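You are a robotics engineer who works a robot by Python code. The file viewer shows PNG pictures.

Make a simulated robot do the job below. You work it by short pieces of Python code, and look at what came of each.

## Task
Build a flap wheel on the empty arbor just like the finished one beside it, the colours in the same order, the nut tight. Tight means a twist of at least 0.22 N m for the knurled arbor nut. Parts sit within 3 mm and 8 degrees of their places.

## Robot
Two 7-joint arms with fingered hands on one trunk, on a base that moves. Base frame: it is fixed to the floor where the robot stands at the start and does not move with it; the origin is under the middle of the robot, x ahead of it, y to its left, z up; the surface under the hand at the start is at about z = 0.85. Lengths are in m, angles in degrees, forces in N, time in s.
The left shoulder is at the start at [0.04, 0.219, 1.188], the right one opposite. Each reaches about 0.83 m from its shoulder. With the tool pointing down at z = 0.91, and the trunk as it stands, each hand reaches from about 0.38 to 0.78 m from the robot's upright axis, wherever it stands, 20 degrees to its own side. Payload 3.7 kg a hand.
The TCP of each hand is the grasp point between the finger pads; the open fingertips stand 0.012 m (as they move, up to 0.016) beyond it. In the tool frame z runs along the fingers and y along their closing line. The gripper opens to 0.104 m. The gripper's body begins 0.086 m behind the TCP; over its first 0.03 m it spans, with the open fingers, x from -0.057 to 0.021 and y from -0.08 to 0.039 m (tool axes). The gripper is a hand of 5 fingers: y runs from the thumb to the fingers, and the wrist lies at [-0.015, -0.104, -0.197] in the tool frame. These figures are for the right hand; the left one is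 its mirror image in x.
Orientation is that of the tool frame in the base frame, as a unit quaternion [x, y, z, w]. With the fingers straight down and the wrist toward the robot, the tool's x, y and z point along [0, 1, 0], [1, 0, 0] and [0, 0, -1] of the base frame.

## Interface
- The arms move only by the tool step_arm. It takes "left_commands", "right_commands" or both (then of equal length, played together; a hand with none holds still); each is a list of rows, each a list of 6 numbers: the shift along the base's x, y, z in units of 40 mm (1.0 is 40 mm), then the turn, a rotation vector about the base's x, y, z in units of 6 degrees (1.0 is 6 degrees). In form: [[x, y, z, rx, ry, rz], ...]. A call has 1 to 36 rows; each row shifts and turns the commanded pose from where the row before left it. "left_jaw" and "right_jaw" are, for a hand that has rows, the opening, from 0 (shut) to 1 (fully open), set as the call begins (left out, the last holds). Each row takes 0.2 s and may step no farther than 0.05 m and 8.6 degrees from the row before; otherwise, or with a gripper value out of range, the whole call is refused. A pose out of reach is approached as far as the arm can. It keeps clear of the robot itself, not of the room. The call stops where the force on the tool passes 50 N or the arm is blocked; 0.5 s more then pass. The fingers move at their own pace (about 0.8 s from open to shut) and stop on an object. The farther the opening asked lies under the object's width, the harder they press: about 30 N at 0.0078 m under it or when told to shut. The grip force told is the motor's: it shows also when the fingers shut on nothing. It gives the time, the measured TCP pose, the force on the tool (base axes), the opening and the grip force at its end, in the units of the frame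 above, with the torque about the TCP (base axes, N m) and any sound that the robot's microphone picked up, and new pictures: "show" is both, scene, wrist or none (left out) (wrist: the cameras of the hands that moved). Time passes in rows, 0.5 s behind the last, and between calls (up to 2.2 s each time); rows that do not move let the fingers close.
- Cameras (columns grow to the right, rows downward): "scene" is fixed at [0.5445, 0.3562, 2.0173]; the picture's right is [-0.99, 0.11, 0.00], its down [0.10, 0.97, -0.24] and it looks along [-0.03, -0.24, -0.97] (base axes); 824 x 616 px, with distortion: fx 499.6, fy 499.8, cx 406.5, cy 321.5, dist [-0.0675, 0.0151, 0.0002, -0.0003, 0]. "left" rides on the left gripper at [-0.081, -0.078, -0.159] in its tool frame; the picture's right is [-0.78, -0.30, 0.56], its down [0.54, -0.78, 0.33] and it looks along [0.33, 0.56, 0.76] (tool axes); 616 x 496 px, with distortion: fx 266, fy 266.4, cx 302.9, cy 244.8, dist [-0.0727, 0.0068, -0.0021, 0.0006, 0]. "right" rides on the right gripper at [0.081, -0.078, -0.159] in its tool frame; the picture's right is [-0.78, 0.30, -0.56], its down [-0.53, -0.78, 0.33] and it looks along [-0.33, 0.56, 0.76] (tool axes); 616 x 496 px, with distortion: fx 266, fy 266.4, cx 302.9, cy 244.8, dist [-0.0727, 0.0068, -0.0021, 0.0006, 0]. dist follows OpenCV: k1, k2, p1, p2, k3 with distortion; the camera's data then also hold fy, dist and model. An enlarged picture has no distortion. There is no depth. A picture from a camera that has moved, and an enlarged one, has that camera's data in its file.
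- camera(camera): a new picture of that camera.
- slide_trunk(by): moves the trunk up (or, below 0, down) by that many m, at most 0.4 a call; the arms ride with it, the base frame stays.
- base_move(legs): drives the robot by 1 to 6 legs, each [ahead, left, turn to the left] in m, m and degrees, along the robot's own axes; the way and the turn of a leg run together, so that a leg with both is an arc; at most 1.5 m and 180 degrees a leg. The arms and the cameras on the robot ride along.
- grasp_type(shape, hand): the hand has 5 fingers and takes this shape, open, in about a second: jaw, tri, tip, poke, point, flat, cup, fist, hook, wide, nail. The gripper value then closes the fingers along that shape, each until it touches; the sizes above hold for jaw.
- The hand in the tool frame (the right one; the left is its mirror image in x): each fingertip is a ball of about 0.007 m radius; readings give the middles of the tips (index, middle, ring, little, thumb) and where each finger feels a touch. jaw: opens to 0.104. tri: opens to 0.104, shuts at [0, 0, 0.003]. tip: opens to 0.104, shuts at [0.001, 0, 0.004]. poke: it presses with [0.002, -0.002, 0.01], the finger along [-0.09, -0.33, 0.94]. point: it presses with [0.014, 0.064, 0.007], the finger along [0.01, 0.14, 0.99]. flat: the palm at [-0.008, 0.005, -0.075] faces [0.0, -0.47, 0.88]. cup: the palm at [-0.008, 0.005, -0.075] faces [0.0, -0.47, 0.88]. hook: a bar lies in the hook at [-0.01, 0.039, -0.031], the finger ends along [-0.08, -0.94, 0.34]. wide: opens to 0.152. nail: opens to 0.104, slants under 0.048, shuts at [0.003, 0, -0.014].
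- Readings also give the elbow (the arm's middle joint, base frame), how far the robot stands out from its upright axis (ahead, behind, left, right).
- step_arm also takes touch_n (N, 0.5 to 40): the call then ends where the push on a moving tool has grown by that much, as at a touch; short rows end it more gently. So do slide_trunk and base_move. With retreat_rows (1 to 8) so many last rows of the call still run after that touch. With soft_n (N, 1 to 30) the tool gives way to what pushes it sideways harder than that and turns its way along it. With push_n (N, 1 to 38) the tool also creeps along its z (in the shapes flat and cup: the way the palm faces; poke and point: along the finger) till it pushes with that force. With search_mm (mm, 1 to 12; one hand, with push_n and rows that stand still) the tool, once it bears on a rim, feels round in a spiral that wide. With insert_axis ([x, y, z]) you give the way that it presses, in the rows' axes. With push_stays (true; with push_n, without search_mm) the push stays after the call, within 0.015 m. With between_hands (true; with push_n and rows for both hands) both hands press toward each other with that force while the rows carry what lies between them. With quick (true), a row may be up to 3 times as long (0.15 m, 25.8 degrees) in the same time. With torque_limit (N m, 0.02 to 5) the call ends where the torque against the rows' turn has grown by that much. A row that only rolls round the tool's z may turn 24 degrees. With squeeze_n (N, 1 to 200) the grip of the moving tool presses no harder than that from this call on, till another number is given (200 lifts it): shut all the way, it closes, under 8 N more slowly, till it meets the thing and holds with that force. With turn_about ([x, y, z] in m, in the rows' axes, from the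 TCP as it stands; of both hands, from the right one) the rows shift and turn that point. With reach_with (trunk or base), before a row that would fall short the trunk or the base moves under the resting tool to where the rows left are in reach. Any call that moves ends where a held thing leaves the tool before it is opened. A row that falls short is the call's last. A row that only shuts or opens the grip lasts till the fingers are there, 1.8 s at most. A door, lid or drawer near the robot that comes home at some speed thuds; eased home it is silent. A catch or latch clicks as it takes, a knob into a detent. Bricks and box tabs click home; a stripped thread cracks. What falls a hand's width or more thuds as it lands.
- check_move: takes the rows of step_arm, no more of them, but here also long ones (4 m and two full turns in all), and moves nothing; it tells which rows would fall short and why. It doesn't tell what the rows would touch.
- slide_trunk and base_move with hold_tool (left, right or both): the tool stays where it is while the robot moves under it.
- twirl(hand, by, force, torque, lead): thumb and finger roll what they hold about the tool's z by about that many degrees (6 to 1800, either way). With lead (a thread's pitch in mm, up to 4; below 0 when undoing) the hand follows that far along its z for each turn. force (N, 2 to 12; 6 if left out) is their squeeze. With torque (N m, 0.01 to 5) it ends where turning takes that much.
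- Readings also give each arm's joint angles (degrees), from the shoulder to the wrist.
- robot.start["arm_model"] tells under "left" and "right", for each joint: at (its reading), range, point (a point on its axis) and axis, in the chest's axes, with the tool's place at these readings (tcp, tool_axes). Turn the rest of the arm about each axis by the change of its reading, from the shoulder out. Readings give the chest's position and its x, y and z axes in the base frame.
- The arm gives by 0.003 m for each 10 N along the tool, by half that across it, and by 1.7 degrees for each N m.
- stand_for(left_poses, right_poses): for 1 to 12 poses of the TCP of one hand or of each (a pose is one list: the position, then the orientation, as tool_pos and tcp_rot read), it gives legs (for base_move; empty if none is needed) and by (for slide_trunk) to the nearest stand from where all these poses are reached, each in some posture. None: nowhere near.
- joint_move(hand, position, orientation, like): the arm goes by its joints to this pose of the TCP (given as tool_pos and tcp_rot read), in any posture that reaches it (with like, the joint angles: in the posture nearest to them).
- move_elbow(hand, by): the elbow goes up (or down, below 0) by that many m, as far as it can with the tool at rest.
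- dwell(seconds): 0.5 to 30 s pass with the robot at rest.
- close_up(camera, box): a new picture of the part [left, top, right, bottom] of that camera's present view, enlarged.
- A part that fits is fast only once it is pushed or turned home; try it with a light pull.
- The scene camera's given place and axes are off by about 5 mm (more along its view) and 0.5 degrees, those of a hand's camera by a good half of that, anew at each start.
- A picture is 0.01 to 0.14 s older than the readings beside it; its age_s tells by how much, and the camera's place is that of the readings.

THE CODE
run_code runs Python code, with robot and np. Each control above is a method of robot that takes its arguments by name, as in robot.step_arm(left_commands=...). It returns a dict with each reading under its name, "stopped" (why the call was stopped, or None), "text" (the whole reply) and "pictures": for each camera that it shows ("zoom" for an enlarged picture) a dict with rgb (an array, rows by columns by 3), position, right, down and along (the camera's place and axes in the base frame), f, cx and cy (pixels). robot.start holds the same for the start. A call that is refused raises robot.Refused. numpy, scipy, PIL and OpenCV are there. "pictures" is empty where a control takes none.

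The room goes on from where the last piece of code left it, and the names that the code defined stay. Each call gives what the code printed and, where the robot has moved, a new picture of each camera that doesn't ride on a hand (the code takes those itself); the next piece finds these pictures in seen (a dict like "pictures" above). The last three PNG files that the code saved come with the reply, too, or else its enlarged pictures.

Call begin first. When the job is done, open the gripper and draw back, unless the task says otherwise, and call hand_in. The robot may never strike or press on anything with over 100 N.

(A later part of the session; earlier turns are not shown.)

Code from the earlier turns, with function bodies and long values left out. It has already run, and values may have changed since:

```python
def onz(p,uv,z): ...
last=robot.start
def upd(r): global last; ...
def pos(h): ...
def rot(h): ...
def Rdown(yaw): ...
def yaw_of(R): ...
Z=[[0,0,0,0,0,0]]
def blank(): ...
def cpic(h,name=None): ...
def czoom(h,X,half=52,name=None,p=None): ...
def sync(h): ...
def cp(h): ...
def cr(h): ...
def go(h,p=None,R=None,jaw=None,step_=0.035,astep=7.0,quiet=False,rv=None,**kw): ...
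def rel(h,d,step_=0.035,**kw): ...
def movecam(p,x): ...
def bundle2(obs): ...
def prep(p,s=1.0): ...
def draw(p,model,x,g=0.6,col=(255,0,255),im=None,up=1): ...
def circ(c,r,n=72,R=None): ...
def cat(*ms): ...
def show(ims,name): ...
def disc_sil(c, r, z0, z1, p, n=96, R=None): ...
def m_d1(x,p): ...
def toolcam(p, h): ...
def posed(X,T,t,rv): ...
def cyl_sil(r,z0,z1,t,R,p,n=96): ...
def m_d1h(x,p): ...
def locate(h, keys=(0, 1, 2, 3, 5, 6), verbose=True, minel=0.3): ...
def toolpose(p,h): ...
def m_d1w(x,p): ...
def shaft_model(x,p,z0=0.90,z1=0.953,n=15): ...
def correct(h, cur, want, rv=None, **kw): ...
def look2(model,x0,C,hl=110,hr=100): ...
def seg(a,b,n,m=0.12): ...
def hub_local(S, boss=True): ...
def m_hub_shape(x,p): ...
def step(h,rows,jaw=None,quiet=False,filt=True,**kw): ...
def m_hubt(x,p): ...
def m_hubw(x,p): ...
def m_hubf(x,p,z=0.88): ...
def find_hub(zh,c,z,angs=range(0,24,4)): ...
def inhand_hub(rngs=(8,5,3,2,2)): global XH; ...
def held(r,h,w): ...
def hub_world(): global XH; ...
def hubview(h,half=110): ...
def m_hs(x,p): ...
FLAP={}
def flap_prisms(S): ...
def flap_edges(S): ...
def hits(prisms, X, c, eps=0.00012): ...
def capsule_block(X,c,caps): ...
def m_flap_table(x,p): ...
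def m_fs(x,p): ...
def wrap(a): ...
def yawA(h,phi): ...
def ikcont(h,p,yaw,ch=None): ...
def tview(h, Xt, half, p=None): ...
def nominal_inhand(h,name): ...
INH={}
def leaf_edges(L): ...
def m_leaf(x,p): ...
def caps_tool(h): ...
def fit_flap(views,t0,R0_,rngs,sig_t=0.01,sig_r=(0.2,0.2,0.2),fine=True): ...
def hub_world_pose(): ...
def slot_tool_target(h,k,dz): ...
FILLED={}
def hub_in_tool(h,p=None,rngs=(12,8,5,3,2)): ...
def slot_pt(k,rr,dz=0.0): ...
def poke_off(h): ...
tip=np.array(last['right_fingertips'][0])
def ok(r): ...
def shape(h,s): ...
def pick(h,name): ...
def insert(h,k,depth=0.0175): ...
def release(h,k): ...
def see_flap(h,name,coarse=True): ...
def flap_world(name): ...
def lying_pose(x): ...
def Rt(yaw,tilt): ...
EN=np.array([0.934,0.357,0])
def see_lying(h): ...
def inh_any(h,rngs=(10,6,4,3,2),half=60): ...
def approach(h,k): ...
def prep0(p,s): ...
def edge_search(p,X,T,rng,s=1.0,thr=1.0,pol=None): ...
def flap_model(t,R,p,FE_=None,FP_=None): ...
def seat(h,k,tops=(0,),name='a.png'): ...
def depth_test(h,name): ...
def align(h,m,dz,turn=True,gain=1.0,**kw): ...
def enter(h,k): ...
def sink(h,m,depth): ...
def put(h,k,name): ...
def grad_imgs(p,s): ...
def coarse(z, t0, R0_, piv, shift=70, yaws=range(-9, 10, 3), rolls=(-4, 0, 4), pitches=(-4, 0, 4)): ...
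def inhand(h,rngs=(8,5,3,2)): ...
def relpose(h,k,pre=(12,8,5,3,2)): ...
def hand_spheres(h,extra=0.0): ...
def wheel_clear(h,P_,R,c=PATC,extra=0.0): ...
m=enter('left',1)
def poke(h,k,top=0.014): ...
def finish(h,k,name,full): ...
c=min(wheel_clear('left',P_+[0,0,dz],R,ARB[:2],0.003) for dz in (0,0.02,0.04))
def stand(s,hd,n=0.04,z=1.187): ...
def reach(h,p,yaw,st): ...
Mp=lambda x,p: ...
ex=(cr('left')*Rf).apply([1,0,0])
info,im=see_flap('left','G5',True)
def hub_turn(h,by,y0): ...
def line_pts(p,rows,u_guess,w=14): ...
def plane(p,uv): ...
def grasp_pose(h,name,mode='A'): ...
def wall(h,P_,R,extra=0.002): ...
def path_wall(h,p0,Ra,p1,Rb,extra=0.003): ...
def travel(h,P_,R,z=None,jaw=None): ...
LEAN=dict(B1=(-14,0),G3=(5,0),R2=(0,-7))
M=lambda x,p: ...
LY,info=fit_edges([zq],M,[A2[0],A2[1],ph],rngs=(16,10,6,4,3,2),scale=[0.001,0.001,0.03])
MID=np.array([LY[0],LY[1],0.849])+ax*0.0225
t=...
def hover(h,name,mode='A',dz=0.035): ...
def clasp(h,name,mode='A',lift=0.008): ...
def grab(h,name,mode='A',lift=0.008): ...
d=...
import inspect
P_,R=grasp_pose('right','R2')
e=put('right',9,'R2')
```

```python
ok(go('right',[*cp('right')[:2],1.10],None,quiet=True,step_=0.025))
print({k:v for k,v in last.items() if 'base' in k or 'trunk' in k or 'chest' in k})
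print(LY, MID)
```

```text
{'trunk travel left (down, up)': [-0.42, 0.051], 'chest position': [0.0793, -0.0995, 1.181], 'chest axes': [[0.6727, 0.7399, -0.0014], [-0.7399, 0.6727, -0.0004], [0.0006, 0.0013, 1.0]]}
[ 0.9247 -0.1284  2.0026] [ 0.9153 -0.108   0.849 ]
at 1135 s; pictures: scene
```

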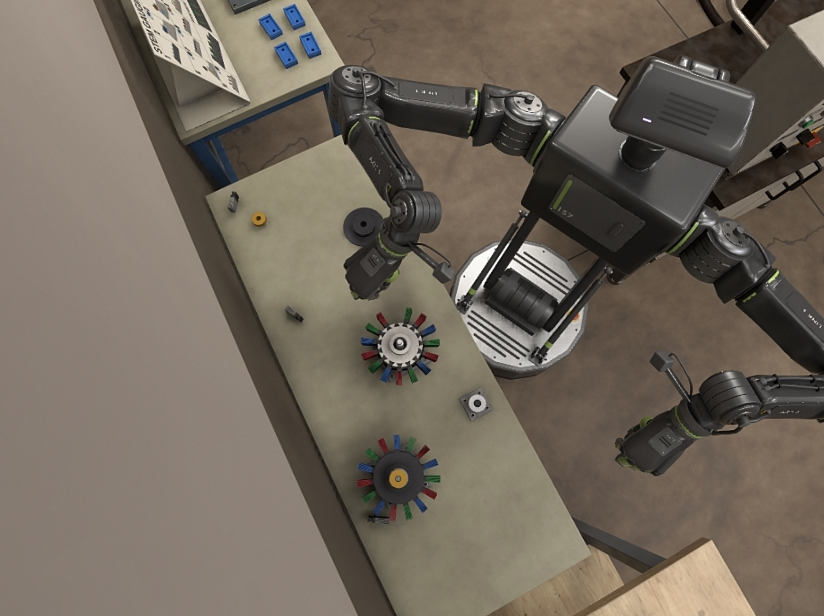

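```python
r=upd(robot.base_move(legs=[[0,0,-47.7],[-0.08,0.099,0]])); print(r['stopped']); print({k:v for k,v in r.items() if 'base' in k or 'chest' in k})
sync('left'); sync('right'); print(pos('left'),yaw_of(rot('left')),pos('right'),yaw_of(rot('right')))
```

```text
None
{'chest position': [0.003, -0.0, 1.1812], 'chest axes': [[1.0, -0.0085, -0.001], [0.0085, 1.0, -0.0009], [0.001, 0.0008, 1.0]]}
[0.4246 0.275  1.0994] -10.389068335059864 [ 0.4625 -0.255   1.1008] -17.566230712235537
at 1139 s; pictures: scene
```

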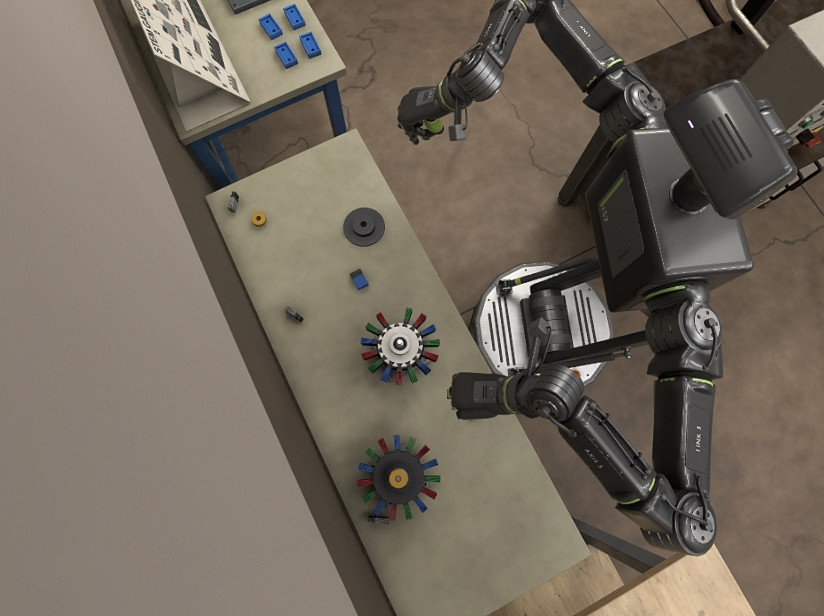

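```python
def chkpath(h,poses):
    p,R=cp(h),cr(h); rows=[]
    for P_,Rn in poses:
        rows.append(list((np.array(P_)-p)/0.04)+list(np.degrees((Rn*R.inv()).as_rotvec())/6)); p,R=np.array(P_),Rn
    return robot.check_move(**{h+'_commands':rows})['text']
print(chkpath('right',[([0.62,-0.04,1.02],Rdown(-63)),([0.62,-0.04,0.853],Rdown(-63)),([0.62,-0.04,0.875],Rdown(-63)),([0.55,-0.04,0.875],Rdown(20)),([0.49,-0.035,0.875],Rdown(111)),([0.49,-0.035,0.875],Rt(111,-40)),([0.49,-0.035,0.875],Rt(111,-85)),([0.49,-0.035,0.86],Rt(111,-85))]))
```

```text
every row is in reach
right fingertips at the last pose, as now bent (base frame): [[0.493, -0.033, 0.858], [0.449, -0.055, 0.873], [0.444, -0.061, 0.89], [0.439, -0.065, 0.902], [0.453, -0.053, 0.858]]
at 1139 s; pictures: scene
```

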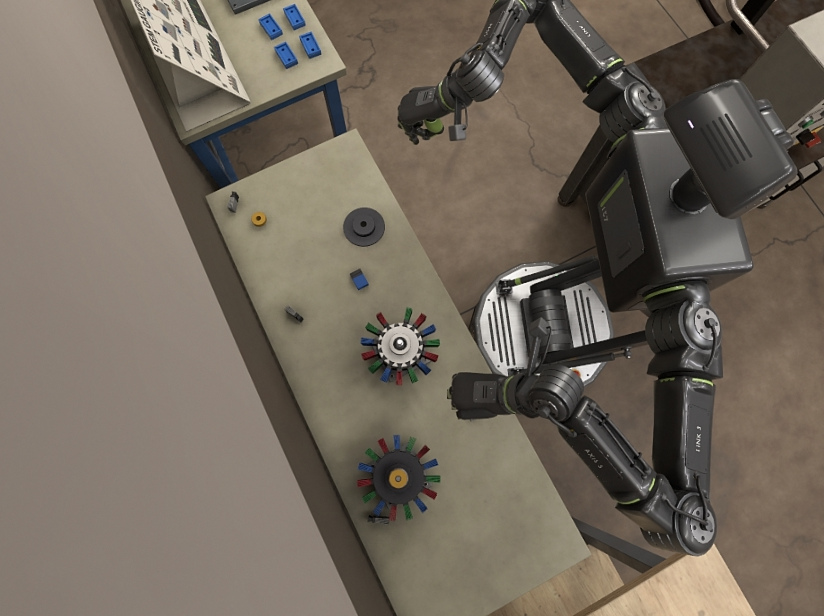

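```python
ok(go('left',[0.36,0.42,1.12],Rdown(20),quiet=True))
shape('right','nail'); INH['right']=None
step('right',Z*3,jaw=0.55,quiet=True)
travel('right',[0.62,-0.04,1.03],Rdown(-63),z=1.03)
ok(go('right',[0.62,-0.04,0.92],Rdown(-63),step_=0.02,quiet=True))
print(last['right_fingertips'], last['right_elbow'] if 'right_elbow' in last else '')
p=cpic('right'); z=czoom('right',np.array([0.62,-0.04,0.855]),60,'a.png',p)
from PIL import Image
Image.fromarray(p['rgb']).save('b.png')
```

```text
[[-0.0004, 0.0355, -0.007], [-0.0092, -0.0036, -0.0477], [-0.0247, -0.0069, -0.0549], [-0.0369, -0.0089, -0.0607], [-0.0003, -0.0372, -0.0077]] [0.3521, -0.1589, 1.1577]
at 1147 s; pictures: scene, a.png, b.png
```

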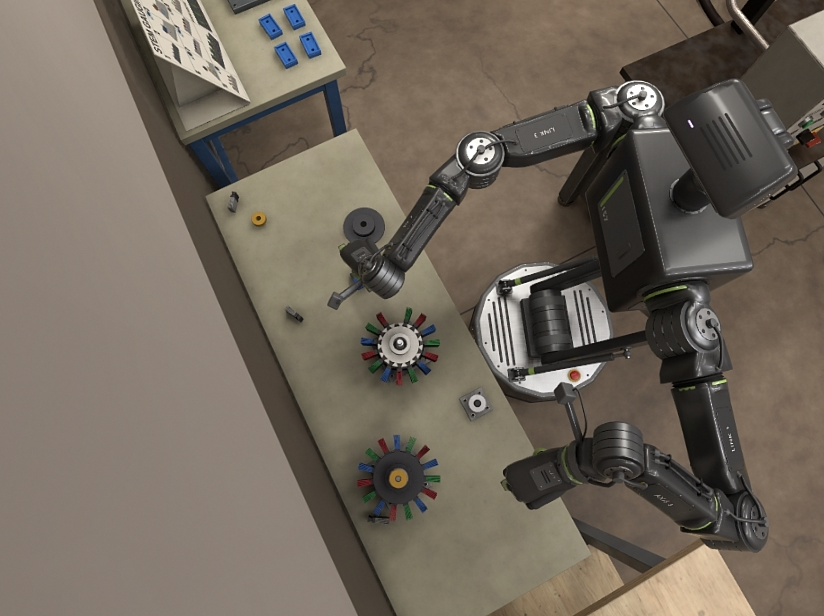

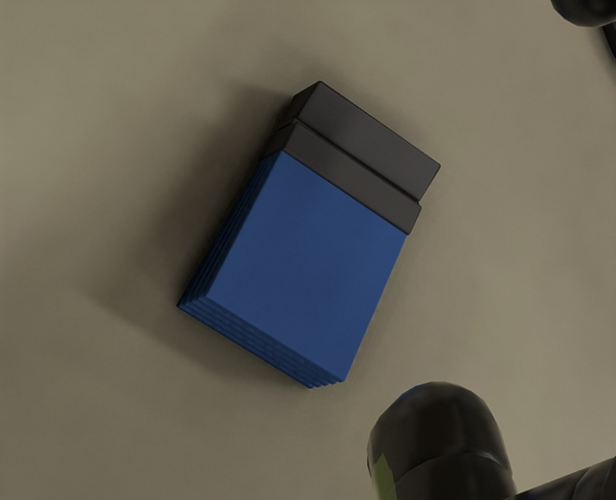

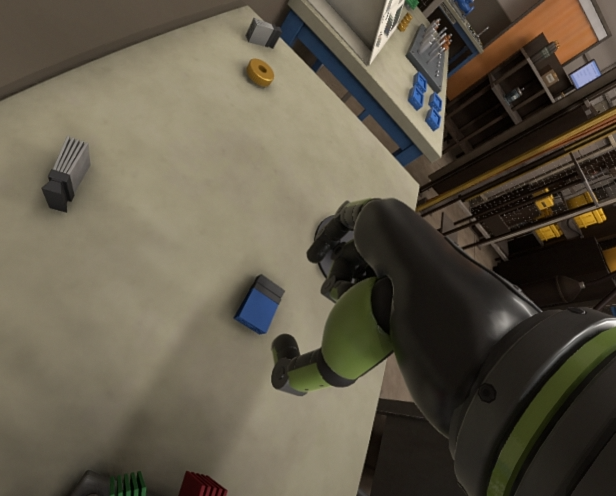

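```python
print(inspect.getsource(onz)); 
c=[onz(z,u,v,zz) for (u,v,zz) in [(320,81,0.860),(441,166,0.860),(207,292,0.8625),(345,380,0.8625)]]
c=np.array(c); print(c)
root=(c[0]+c[1])/2; tip=(c[2]+c[3])/2; d=tip-root; print(root,tip,np.linalg.norm(d),np.degrees(np.arctan2(d[1],d[0])))
LY=np.array([root[0],root[1],np.arctan2(d[1],d[0])]); MID=np.array([*(root+tip)[:2]/2,0.849])
t,R,im=see_lying('right'); show([im],'a.png')
m=cp('right')+cr('right').apply(t+R.apply([0.0225,0,0.015])); ex=(cr('right')*R).apply([1,0,0]); print(m,np.degrees(np.arctan2(ex[1],ex[0])))
```

```text
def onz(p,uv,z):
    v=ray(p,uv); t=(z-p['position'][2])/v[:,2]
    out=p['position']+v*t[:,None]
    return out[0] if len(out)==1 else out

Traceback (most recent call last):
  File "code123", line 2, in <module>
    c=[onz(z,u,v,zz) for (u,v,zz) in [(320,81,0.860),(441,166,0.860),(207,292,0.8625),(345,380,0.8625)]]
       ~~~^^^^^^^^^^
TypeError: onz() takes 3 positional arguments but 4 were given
at 1147 s; pictures: none, as the robot has not moved
```

```python
c=[onz(z,(u,v),zz) for (u,v,zz) in [(320,81,0.860),(441,166,0.860),(207,292,0.8625),(345,380,0.8625)]]
c=np.array(c); print(c)
root=(c[0]+c[1])/2; tip=(c[2]+c[3])/2; d=tip-root; print(root,tip,np.linalg.norm(d),np.degrees(np.arctan2(d[1],d[0])))
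LY=np.array([root[0],root[1],np.arctan2(d[1],d[0])]); MID=np.array([*(root+tip)[:2]/2,0.849])
t,R,im=see_lying('right'); show([im],'a.png')
m=cp('right')+cr('right').apply(t+R.apply([0.0225,0,0.015])); ex=(cr('right')*R).apply([1,0,0]); print(m,np.degrees(np.arctan2(ex[1],ex[0])))
```

```text
[[ 0.6433 -0.0577  0.86  ]
 [ 0.6164 -0.0689  0.86  ]
 [ 0.6262 -0.0167  0.8625]
 [ 0.5995 -0.0277  0.8625]]
[ 0.6299 -0.0633  0.86  ] [ 0.6129 -0.0222  0.8625] 0.04456307756861387 112.51982038722994
flap middle in tool [-0.0286  5.3756 65.0453] {'n': 153, 'inl': 0.82, 'med': 0.25}
[ 0.6227 -0.0444  0.8548] 112.86458777601092
at 1147 s; pictures: a.png
```

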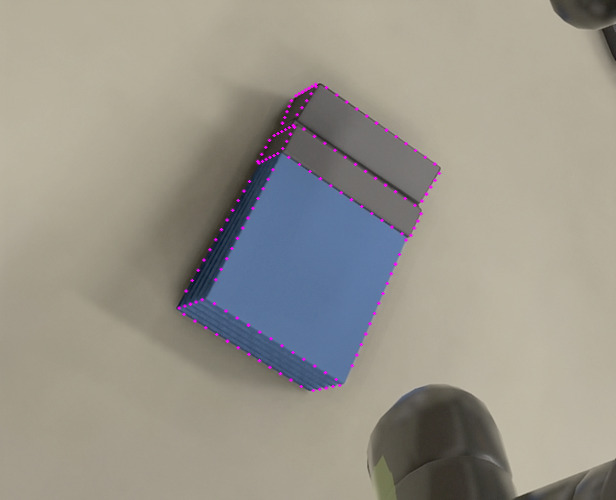

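```python
h='right'
def upd_lying(h):
    global LY,MID
    t,R,im=see_lying(h); m=cp(h)+cr(h).apply(t+R.apply([0.0225,0,0.015])); ex=(cr(h)*R).apply([1,0,0]); ph=np.arctan2(ex[1],ex[0])
    MID=np.array([m[0],m[1],0.849]); LY=np.array([m[0]-0.0225*np.cos(ph),m[1]-0.0225*np.sin(ph),ph]); print(m,np.degrees(ph)); return t,R,im
MID=np.array([m[0],m[1],0.849]); ph=np.arctan2(ex[1],ex[0]); LY=np.array([m[0]-0.0225*np.cos(ph),m[1]-0.0225*np.sin(ph),ph])
Rg=Rdown(np.degrees(ph)-180)
ok(go(h,[MID[0],MID[1],0.872],Rg,step_=0.01,touch_n=3))
t,R,im=upd_lying(h); show([im],'a.png'); print(last['right_fingertips'])
```

```text
t=1149.3 right pos [ 0.6224 -0.0438  0.8703] yaw -67.3 z [-0.002 -0.    -1.   ] F [0.7, -1.2, 0.3] M [0.01, 0.02, 0.02] w 0.0571 ff 0.1 stop: None
flap middle in tool [-1.172  -1.2903 16.22  ] {'n': 142, 'inl': 0.85, 'med': 0.38}
[ 0.621  -0.0435  0.8554] 112.97202305140682
[[-0.0004, 0.0355, -0.007], [-0.0092, -0.0036, -0.0477], [-0.0247, -0.0069, -0.0549], [-0.0369, -0.0089, -0.0607], [-0.0003, -0.0372, -0.0077]]
at 1149 s; pictures: scene, a.png
```

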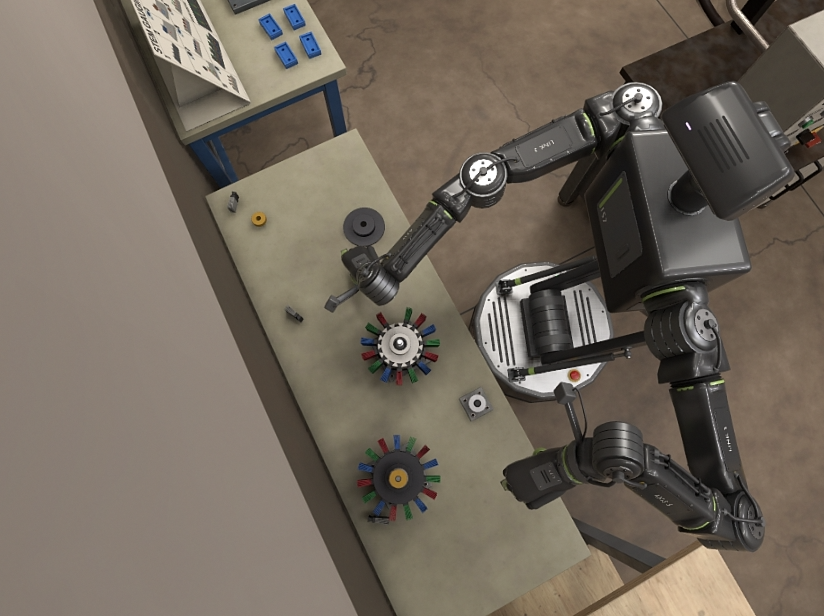

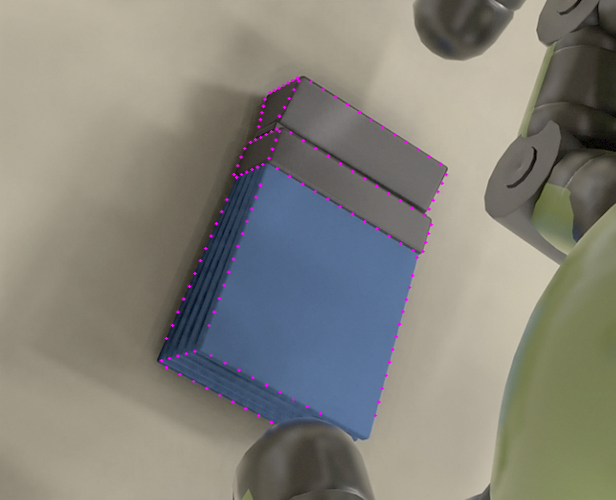

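```python
ok(rel(h,cr(h).apply([-0.0009,-0.0004,0]),quiet=True,filt=False,jaw=0.51))
r=go(h,[*cp(h)[:2],0.846],None,step_=0.004,touch_n=2.5,filt=False)
r=step(h,Z*6,push_n=3)
t,R,im0=upd_lying(h); print(last['right_fingertips'])
show([im0],'a.png')
```

```text
t=1152.9 right pos [ 0.6222 -0.0425  0.8482] yaw -67.2 z [-0.002 -0.    -1.   ] F [0.5, 0.4, 0.9] M [0.03, 0.04, -0.01] w 0.0528 ff 0.1 stop: stopped in row 7 (right hand): the force on the tool changed by as much as was asked; the commanded pose now lies on the row's line, as far along as the tool got
t=1154.3 right pos [ 0.6222 -0.0423  0.8485] yaw -67.2 z [ 0.    -0.002 -1.   ] F [1.4, -1.0, 3.6] M [-0.03, 0.02, 0.03] w 0.0532 ff 0.1 stop: None
flap middle in tool [-0.7359  0.1539 -6.3633] {'n': 137, 'inl': 0.69, 'med': 0.37}
[ 0.6216 -0.0427  0.8549] 113.00051504444049
[[0.0001, 0.0338, -0.0096], [-0.0092, -0.0036, -0.0477], [-0.0247, -0.0069, -0.0549], [-0.0369, -0.0076, -0.0623], [-0.0005, -0.0342, -0.0112]]
at 1154 s; pictures: scene, a.png
```

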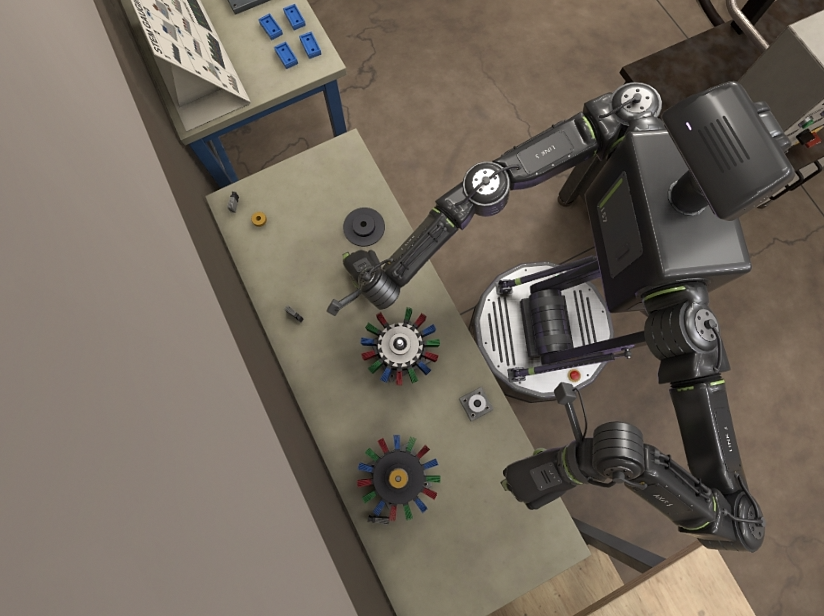

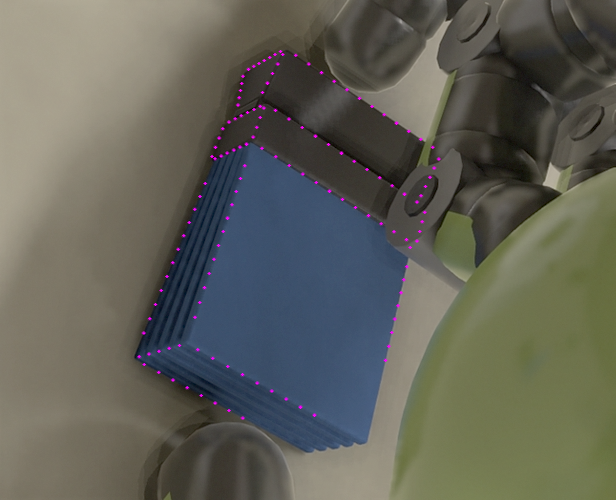

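```python
INH[h]=(t,R)
r=step(h,Z*12,jaw=0,squeeze_n=6,push_n=3); print(r['right_fingertips'],r.get('right_touch'))
r=rel(h,[0,0,0.016],step_=0.006,filt=False)
inh_any(h); upd(robot.dwell(seconds=3)); inh_any(h)
```

```text
t=1156.9 right pos [ 0.6227 -0.043   0.844 ] yaw -67.2 z [ 0.    -0.002 -1.   ] F [-0.1, 0.3, 4.5] M [-0.01, 0.0, 0.03] w 0.0411 ff 5.6 stop: None
[[0.0014, 0.0269, -0.0144], [-0.0085, -0.0025, -0.0591], [-0.0243, -0.0046, -0.0648], [-0.0368, -0.0055, -0.0707], [0.0023, -0.0283, -0.0151]] [[0.0021, 0.0227, -0.0142], None, None, None, [0.0003, -0.0233, -0.0129]]
t=1157.8 right pos [ 0.6215 -0.0427  0.8592] yaw -67.2 z [ 0.    -0.002 -1.   ] F [0.7, 0.0, 0.1] M [-0.01, 0.03, 0.03] w 0.0409 ff 5.7 stop: None
middle [-0.14  0.74 -8.05] flap z in tool [ 0.999 -0.007  0.037] x [-0.008 -1.     0.014] {'n': 122, 'inl': 0.63, 'med': 0.57}
middle [-0.19  0.79 -7.96] flap z in tool [ 0.999 -0.007  0.039] x [-0.008 -1.     0.015] {'n': 122, 'inl': 0.66, 'med': 0.51}
at 1161 s; pictures: scene, a.png
```

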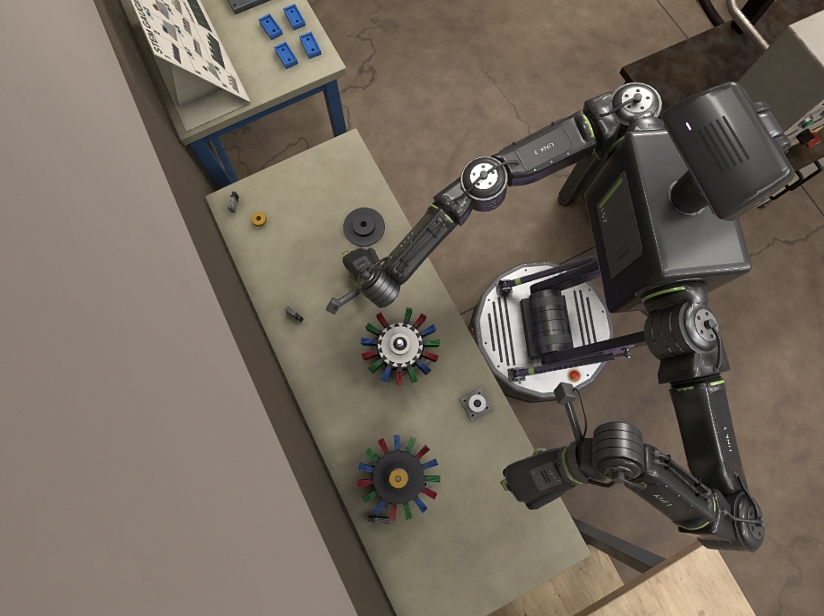

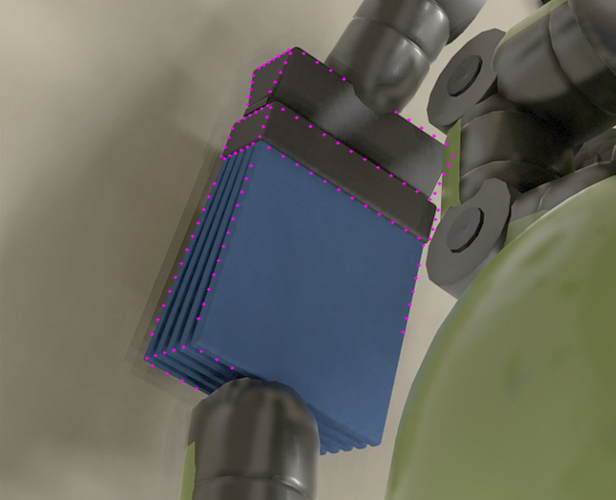

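```python
ok(go(h,[0.56,-0.04,0.863],Rdown(20),step_=0.01,astep=5,quiet=True))
inh_any(h)
ok(go(h,[0.49,-0.033,0.863],Rdown(111),step_=0.01,astep=5))
inh_any(h); print(cp(h)@EN, last['right_joints'] if 'right_joints' in last else [k for k in last])
```

```text
middle [ 0.22  0.38 -8.74] flap z in tool [ 1.    -0.003  0.014] x [-0.003 -1.    -0.015] {'n': 122, 'inl': 0.81, 'med': 0.28}
t=1169.7 right pos [ 0.4905 -0.034   0.8627] yaw 111.0 z [-0.001 -0.006 -1.   ] F [-0.5, 0.4, 0.6] M [-0.03, -0.04, -0.01] w 0.0409 ff 5.7 stop: None
middle [ 0.37  0.09 -8.94] flap z in tool [ 1.    -0.003  0.01 ] x [-0.003 -1.    -0.008] {'n': 122, 'inl': 0.75, 'med': 0.41}
0.44591566666666643 ['stopped', 'text', 't', 'left_tool_pos', 'left_tcp_rot', 'left_force', 'left_moment', 'left_width', 'left_finger_force', 'left_shape', 'left_fingertips', 'left_joint angles', 'left_elbow', 'right_tool_pos', 'right_tcp_rot', 'right_force', 'right_moment', 'right_width', 'right_finger_force', 'right_shape', 'right_fingertips', 'right_touch', 'right_joint angles', 'right_elbow', "right joints allow a turn about the tool's z of", 'trunk travel left (down, up)', 'robot x, y, heading', 'stands out', 'chest position', 'chest axes', 'pictures']
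at 1170 s; pictures: scene, a.png
```

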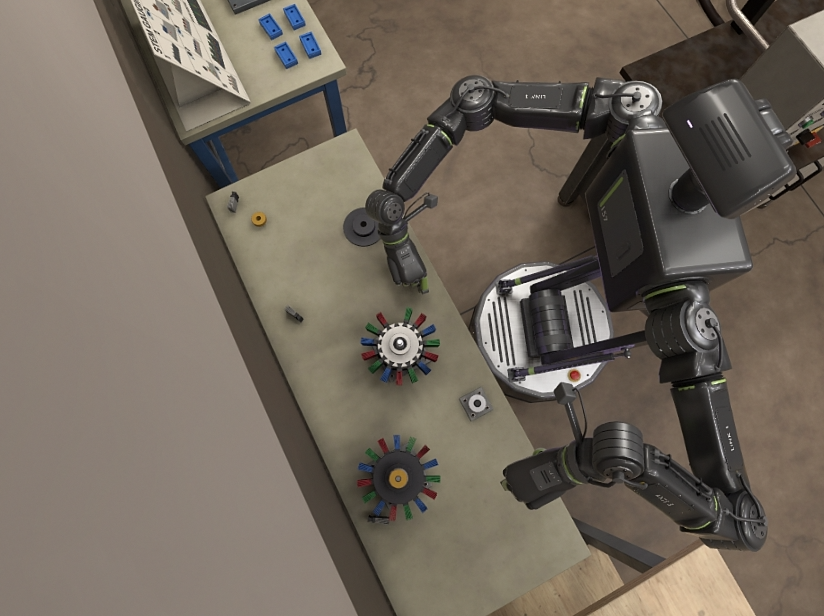

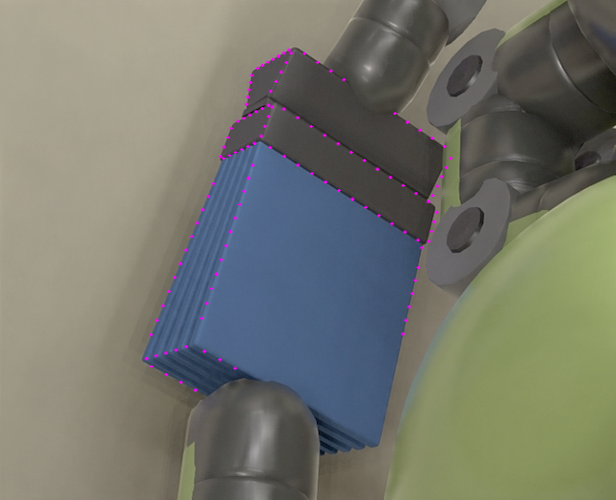

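```python
print(chkpath(h,[([0.49,-0.033,0.874],Rdown(111)),([0.49,-0.033,0.874],Rt(111,-45)),([0.49,-0.033,0.874],Rt(111,-85)),([0.49,-0.033,0.86],Rt(111,-85))]))
ok(go(h,[0.49,-0.033,0.874],Rdown(111),quiet=True))
ok(go(h,None,Rt(111,-45),astep=4,touch_n=5)); inh_any(h)
ok(go(h,None,Rt(111,-85),astep=3,touch_n=5)); inh_any(h)
t,R=INH[h]; print('flap z world',(cr(h)*R).apply([0,0,1]), cp(h)+cr(h).apply(t+R.apply([0.0225,0,0.015])))
```

```text
every row is in reach
right fingertips at the last pose, as now bent (base frame): [[0.468, -0.014, 0.859], [0.437, -0.057, 0.874], [0.434, -0.061, 0.89], [0.429, -0.063, 0.903], [0.486, -0.065, 0.859]]
t=1173.3 right pos [ 0.4909 -0.0339  0.8731] yaw 111.3 z [ 0.658  0.256 -0.709] F [0.1, 0.2, 0.0] M [0.0, -0.01, -0.02] w 0.041 ff 6.2 stop: None
middle [ 0.62  0.31 -8.89] flap z in tool [ 1.     0.016 -0.021] x [ 0.016 -1.     0.001] {'n': 122, 'inl': 0.84, 'med': 0.48}
t=1176.5 right pos [ 0.4891 -0.0335  0.8737] yaw 111.0 z [ 0.93   0.358 -0.087] F [0.6, -0.1, -0.9] M [0.04, 0.02, 0.04] w 0.041 ff 6.0 stop: None
middle [  1.16  -0.64 -10.41] flap z in tool [ 0.998 -0.031 -0.053] x [-0.03  -0.999  0.01 ] {'n': 123, 'inl': 0.33, 'med': 0.26}
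flap z world [-0.107 -0.023 -0.994] [ 0.4817 -0.0364  0.8737]
at 1177 s; pictures: scene, a.png
```

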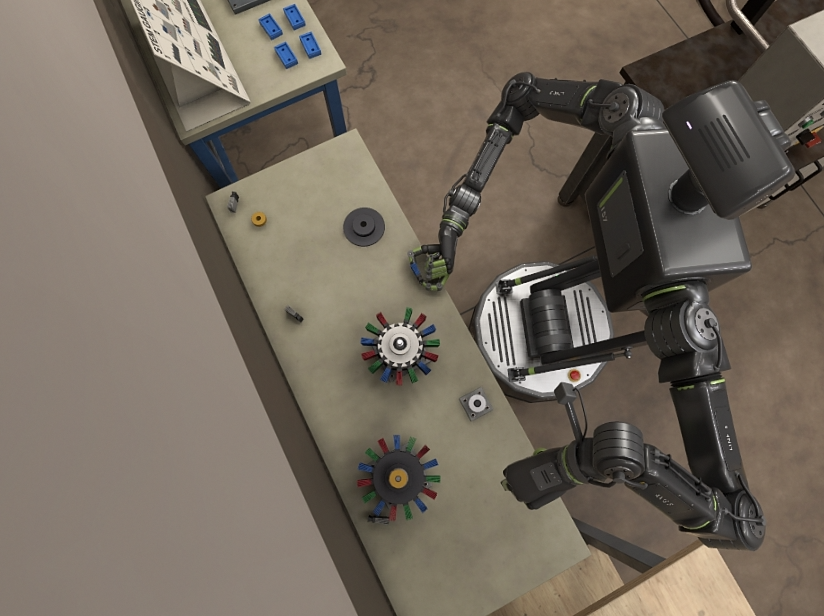

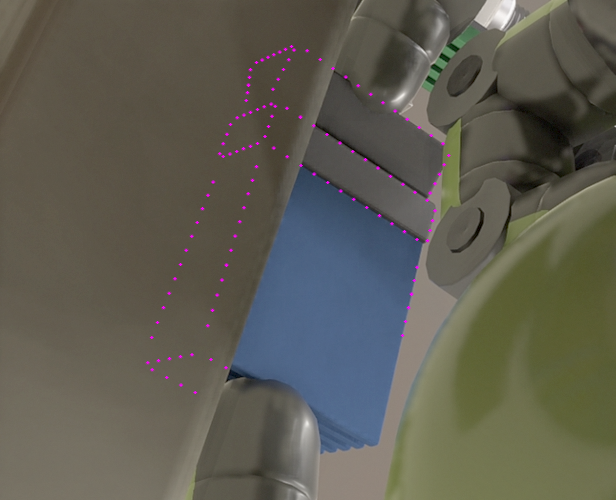

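```python
r=go(h,[*cp(h)[:2],0.860],None,step_=0.001,touch_n=1.8,filt=False); print(r.get('right_touch'))
inh_any(h)
```

```text
t=1179.5 right pos [ 0.4893 -0.0334  0.8648] yaw 111.0 z [ 0.93   0.357 -0.09 ] F [-0.4, 0.0, 0.0] M [-0.02, 0.02, 0.01] w 0.041 ff 6.2 stop: stopped in row 12 (right hand): the force on the tool changed by as much as was asked; the commanded pose now lies on the row's line, as far along as the tool got
[[0.0029, 0.0228, -0.0128], None, None, None, [0.0013, -0.0231, -0.0137]]
middle [  1.49  -1.27 -11.75] flap z in tool [ 1.    -0.023  0.007] x [-0.023 -1.    -0.008] {'n': 125, 'inl': 0.18, 'med': 0.15}
at 1179 s; pictures: scene, a.png
```

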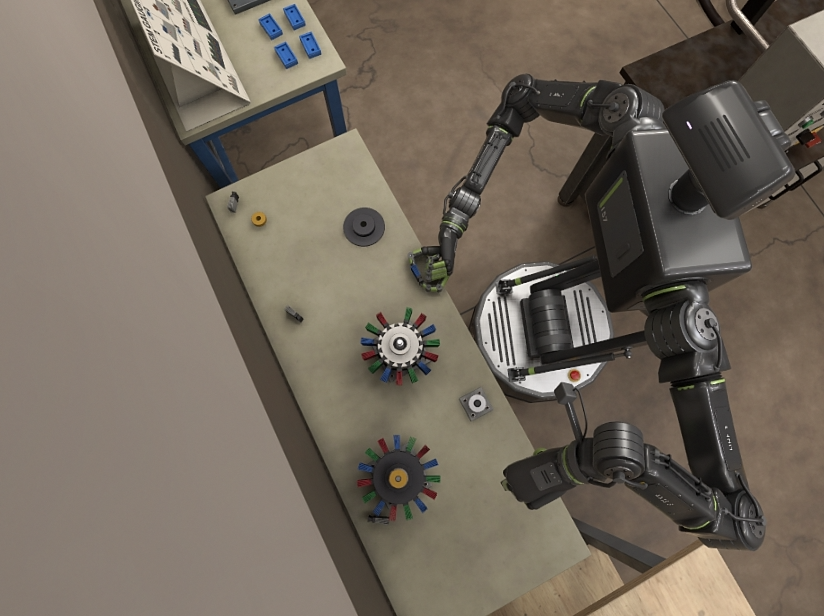

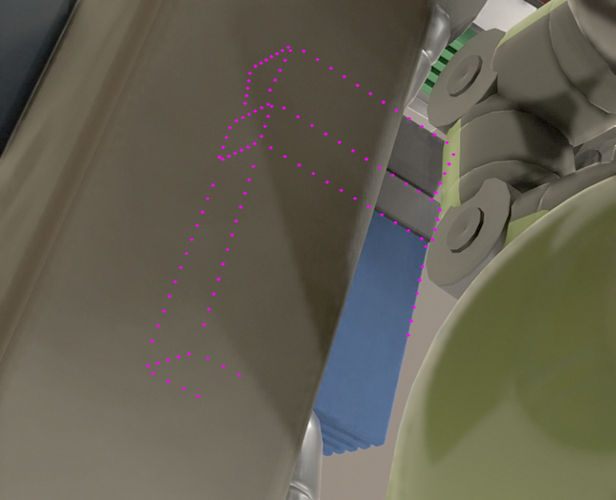

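```python
r=step(h,Z*5,jaw=0.53); print(r['right_fingertips'], r.get('right_touch')); INH[h]=None
r=rel(h,[0,0,0.05],step_=0.005,touch_n=3,filt=False)
r=rel(h,[0,0,0.04],step_=0.015,filt=False)
p=cpic(h); Image.fromarray(p['rgb']).save('b.png')
zz=czoom('scene',np.array([0.48,-0.036,0.865]),40,'a.png') if False else None
```

```text
t=1181.2 right pos [ 0.489  -0.0334  0.865 ] yaw 111.0 z [ 0.93   0.357 -0.09 ] F [0.3, 0.5, -0.4] M [0.01, 0.02, -0.01] w 0.0552 ff 0.1 stop: None
[[-0.0002, 0.0341, -0.0079], [-0.0088, -0.0029, -0.0466], [-0.0252, -0.0067, -0.0549], [-0.0379, -0.0082, -0.062], [0.0001, -0.0347, -0.0104]] None
t=1183.6 right pos [ 0.4908 -0.0342  0.9146] yaw 111.0 z [ 0.93   0.357 -0.09 ] F [-0.6, 0.3, -0.4] M [-0.01, 0.02, 0.03] w 0.0552 ff 0.0 stop: None
t=1184.6 right pos [ 0.4909 -0.0349  0.9559] yaw 111.0 z [ 0.93   0.357 -0.09 ] F [0.3, 0.1, 0.3] M [0.0, 0.01, 0.01] w 0.0552 ff 0.1 stop: None
at 1185 s; pictures: scene, b.png
```

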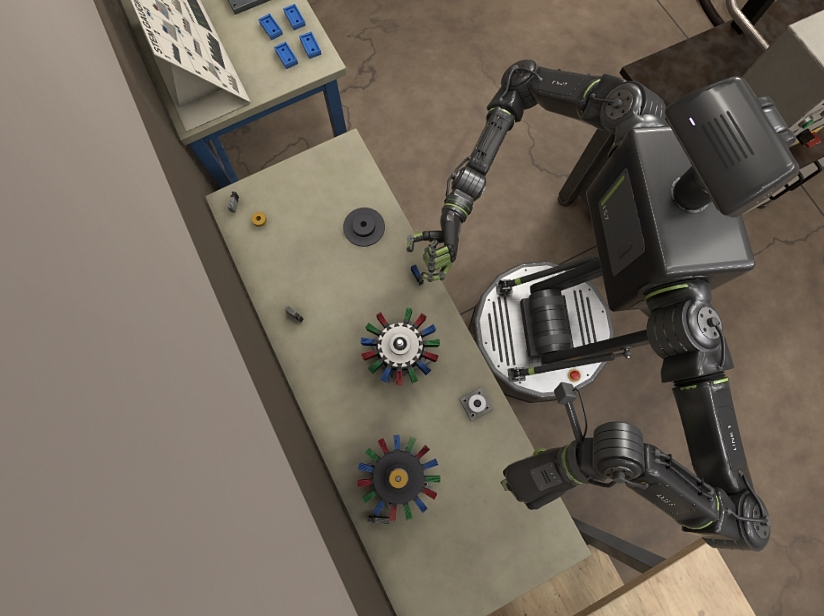

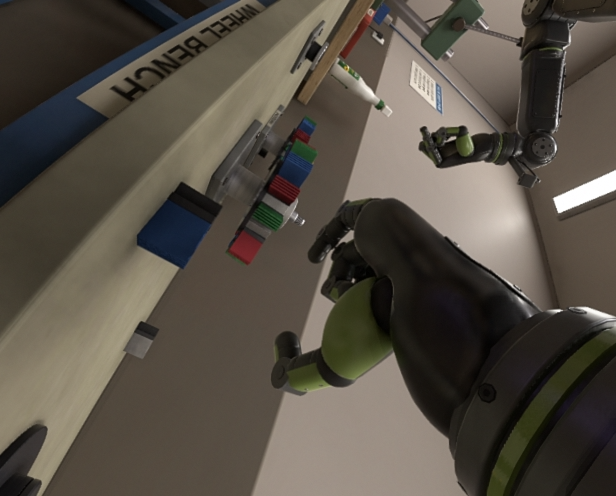

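```python
ok(go(h,[0.49,-0.035,1.02],Rt(111,-60),quiet=True,step_=0.02)); ok(go(h,None,Rdown(111),quiet=True))
ok(go(h,None,Rdown(21),quiet=True))
LEAN['B1']=(0,0); FLAP['B1']=np.array([0.4744,-0.0155,0.849,np.radians(-69)])
hover(h,'B1')
```

```text
B1 seen [471.9 -15.7 848. ] phi -69.3 was [474.4 -15.5 849. ] -69.0 {'n': 214, 'inl': 0.92, 'med': 0.23}
at 1198 s; pictures: scene, b.png
```

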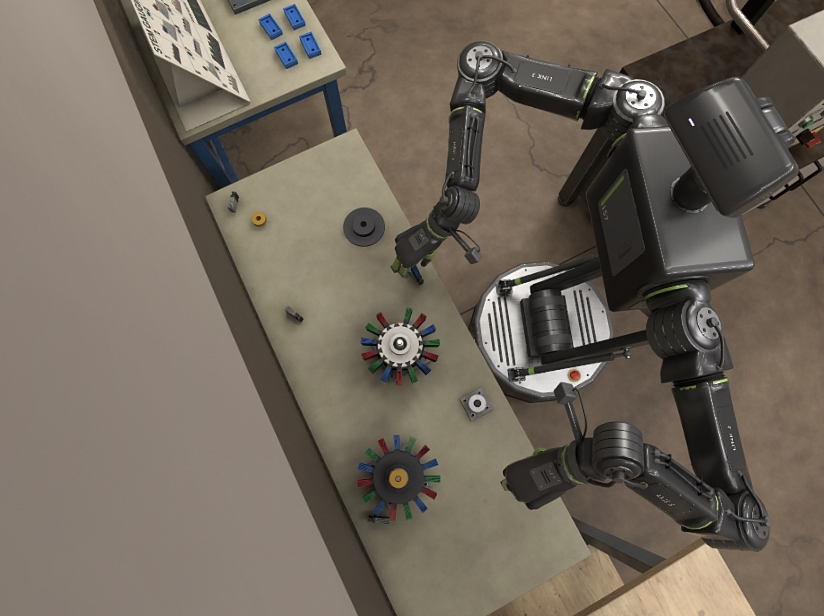

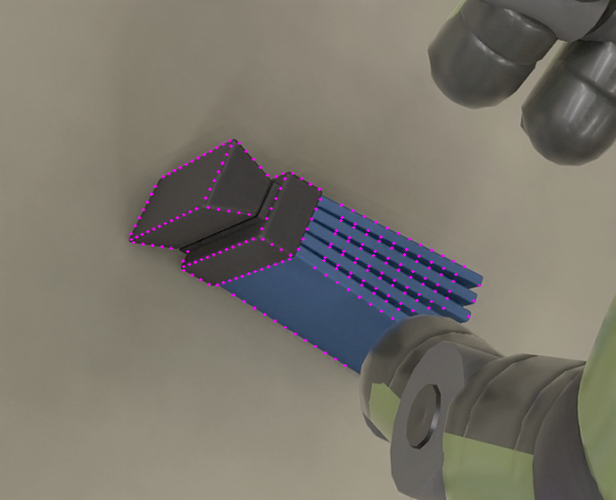

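```python
grab(h,'B1')
```

```text
B1 seen [473.3 -16.4 849. ] phi -69.6 was [471.9 -15.7 848. ] -69.3 {'n': 213, 'inl': 0.9, 'med': 0.24}
B1 seen [473.5 -17.1 848.5] phi -69.4 was [473.3 -16.4 849. ] -69.6 {'n': 213, 'inl': 0.91, 'med': 0.24}
  gap 0.021 [[0.0086, 0.0033, 0.0041], [-0.0093, 0.0051, 0.0032], None, None, [0.0003, -0.0074, 0.0027]]
in hand: tcp at [26.9  1.2 23.5] turn [-1.6  1.1  3.5] 0.84 | in hand: tcp at [27.   1.2 23.5] turn [-1.6  1.1  3.5] 0.84 | 
at 1206 s; pictures: scene, b.png
```

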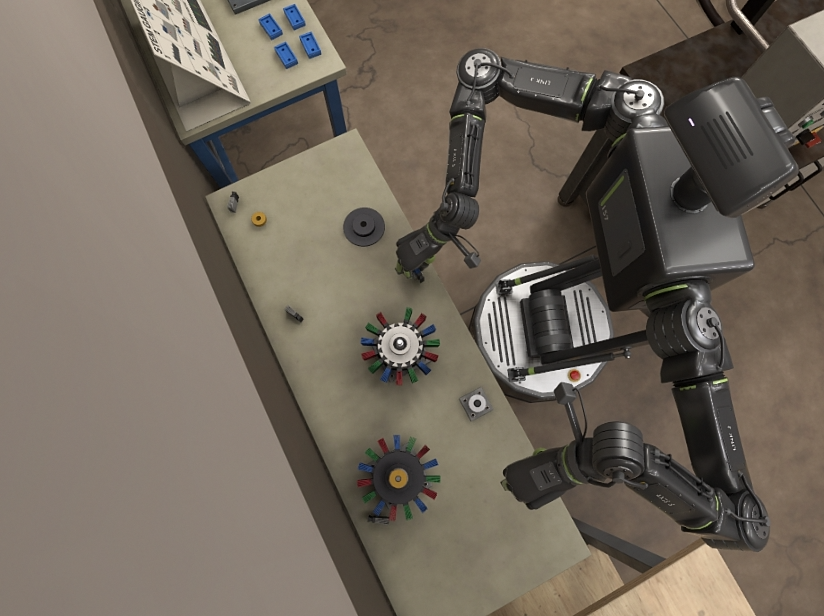

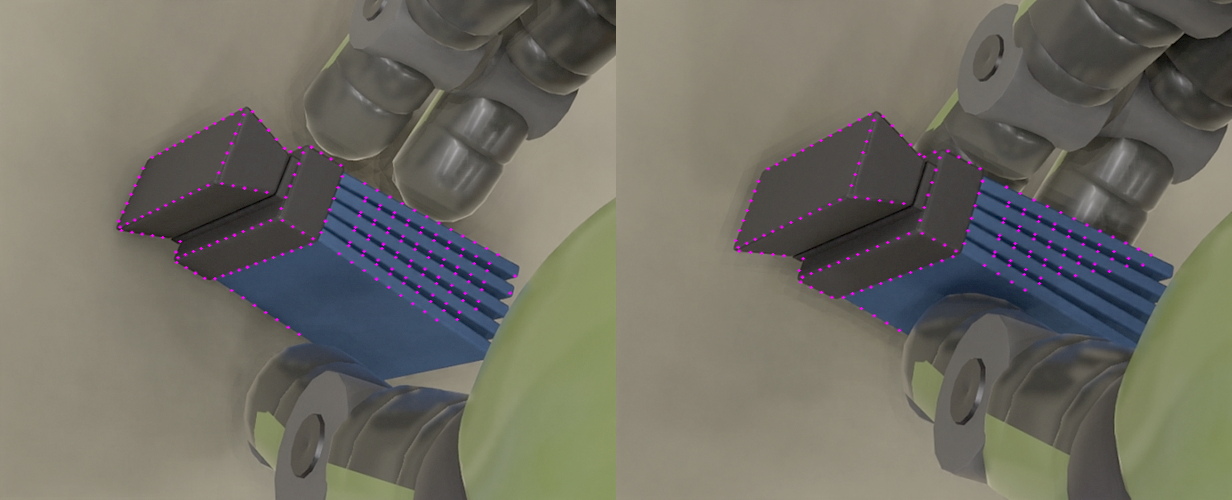

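```python
e=put('right',8,'B1'); print(e, len(FILLED))
```

```text
in hand: tcp at [25.   1.6 25.1] turn [-1.2 -2.7  4.3] 0.84 | root [4.31 0.98 9.42] turn [ 0.1 -3.9  0.7] hub 83.0 0.99
in hand: tcp at [25.   1.7 25.1] turn [-1.3 -2.8  4.2] 0.78 | root [-0.63 -1.43  1.6 ] turn [-0.1  0.1  0.1] hub 82.8 1.0
in hand: tcp at [25.   1.6 25.1] turn [-1.4 -2.5  4.4] 0.8 | root [-0.82  0.33  2.52] turn [-0.2  0.3  0.4] hub 82.7 1.0
in hand: tcp at [25.   1.5 25.1] turn [-2.3 -0.9  5. ] 0.87 | root [-0.69 -0.49  2.13] turn [-1.1  1.9  1. ] hub 82.7 1.0
in hand: tcp at [25.1  1.6 25. ] turn [-2.4 -0.7  5.1] 0.81 | root [-1.46 -0.18  2.15] turn [0.  0.3 0.2] hub 82.8 1.0
in hand: tcp at [25.   1.6 25. ] turn [-2.3 -0.9  5. ] 0.86 | root [-0.22  0.82  2.61] turn [ 0.1  0.1 -0. ] hub 82.8 0.99
in hand: tcp at [25.1  1.6 25. ] turn [-2.3 -1.   4.8] 0.85 | root [ 0.28 -0.46  2.26] turn [ 0.1  0.1 -0.1] hub 82.7 1.0
in hand: tcp at [25.3  1.7 25. ] turn [-1.5 -0.2  3.1] 0.81 | root [ 1.07  0.68 -6.04] turn [ 0.9  0.8 -1.9] hub 82.8 1.0
t=1218.8 right pos [0.5444 0.0768 0.9437] yaw -0.0 z [ 0.041  0.021 -0.999] F [1.0, 0.7, 0.4] M [0.05, -0.02, 0.02] w 0.0098 ff 7.7 stop: None
  tip [0.0011 0.0012 0.0028] [43.9 -0.6  7.3] True
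  seat: root top [ 1.13  0.1  -0.75] turn [ 0.2  1.2 -0.4] {'n': 192, 'inl': 0.91, 'med': 0.13} hub 82.9
[ 0.0011  0.0001 -0.0008] 15
at 1233 s; pictures: scene, a.png
```

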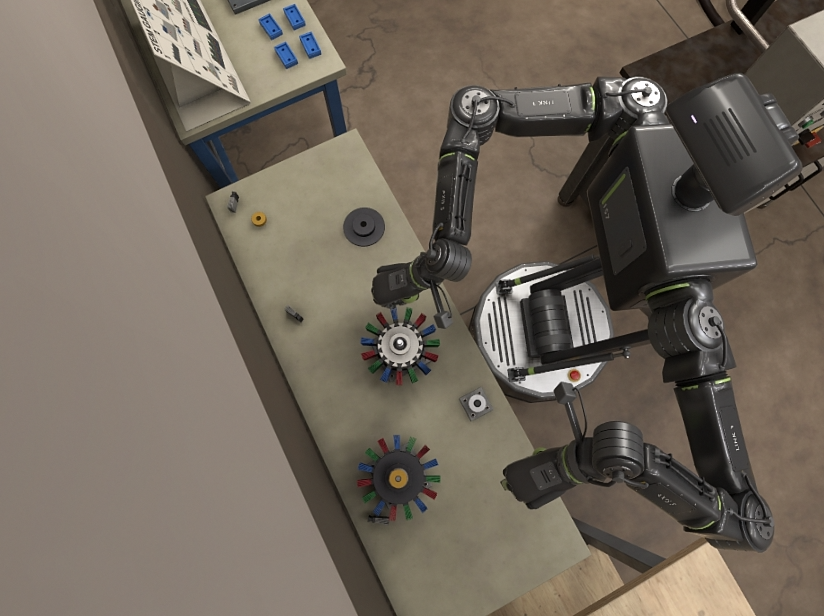

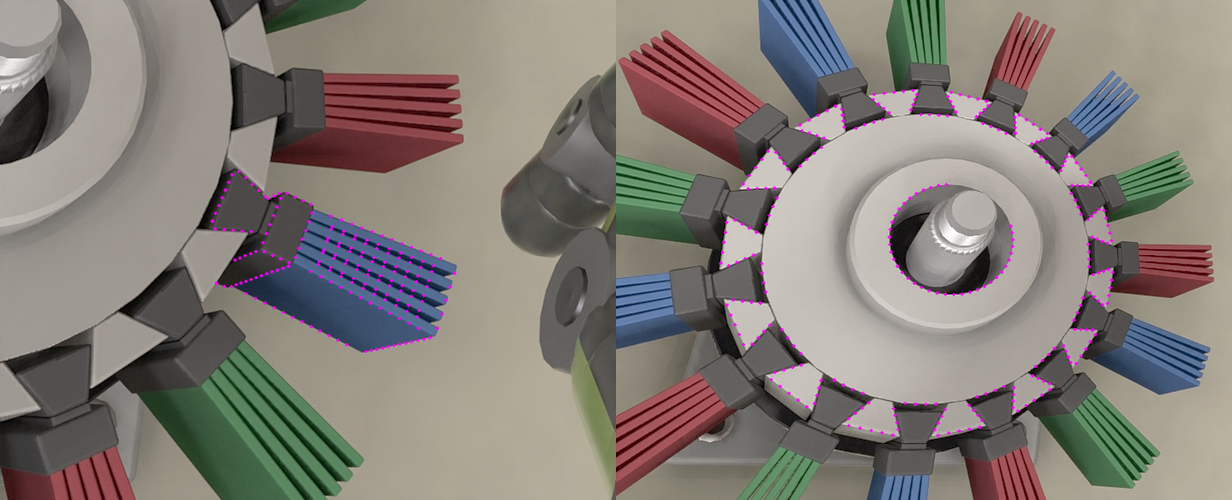

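```python
hub_turn('right',-9,30)
```

```text
[-0.7743  0.732  40.047 ] {'n': 235, 'inl': 0.99, 'med': 0.15}
t=1239.3 right pos [0.539  0.1448 0.9481] yaw 29.7 z [-0.007  0.004 -1.   ] F [0.5, -0.3, -0.1] M [-0.02, 0.01, 0.03] w 0.0663 ff 0.1 stop: None
t=1242.4 right pos [0.5394 0.1448 0.9484] yaw 29.7 z [-0.004  0.005 -1.   ] F [1.6, 1.1, -0.2] M [-0.04, -0.03, 0.01] w 0.0397 ff 6.9 stop: None
[[0.0069, 0.0219, 0.0037], [-0.0072, 0.0227, 0.0049], None, None, [-0.0009, -0.0243, 0.0024]]
t=1243.4 right pos [0.5393 0.1457 0.949 ] yaw 21.2 z [ 0.001  0.004 -1.   ] F [1.4, 2.2, 0.3] M [0.02, -0.01, 0.09] w 0.0387 ff 9.5 stop: None
turned -8.81071171636972 hub 77.87001263990084 {'n': 252, 'inl': 1.0, 'med': 0.14}
at 1248 s; pictures: scene, a.png
```

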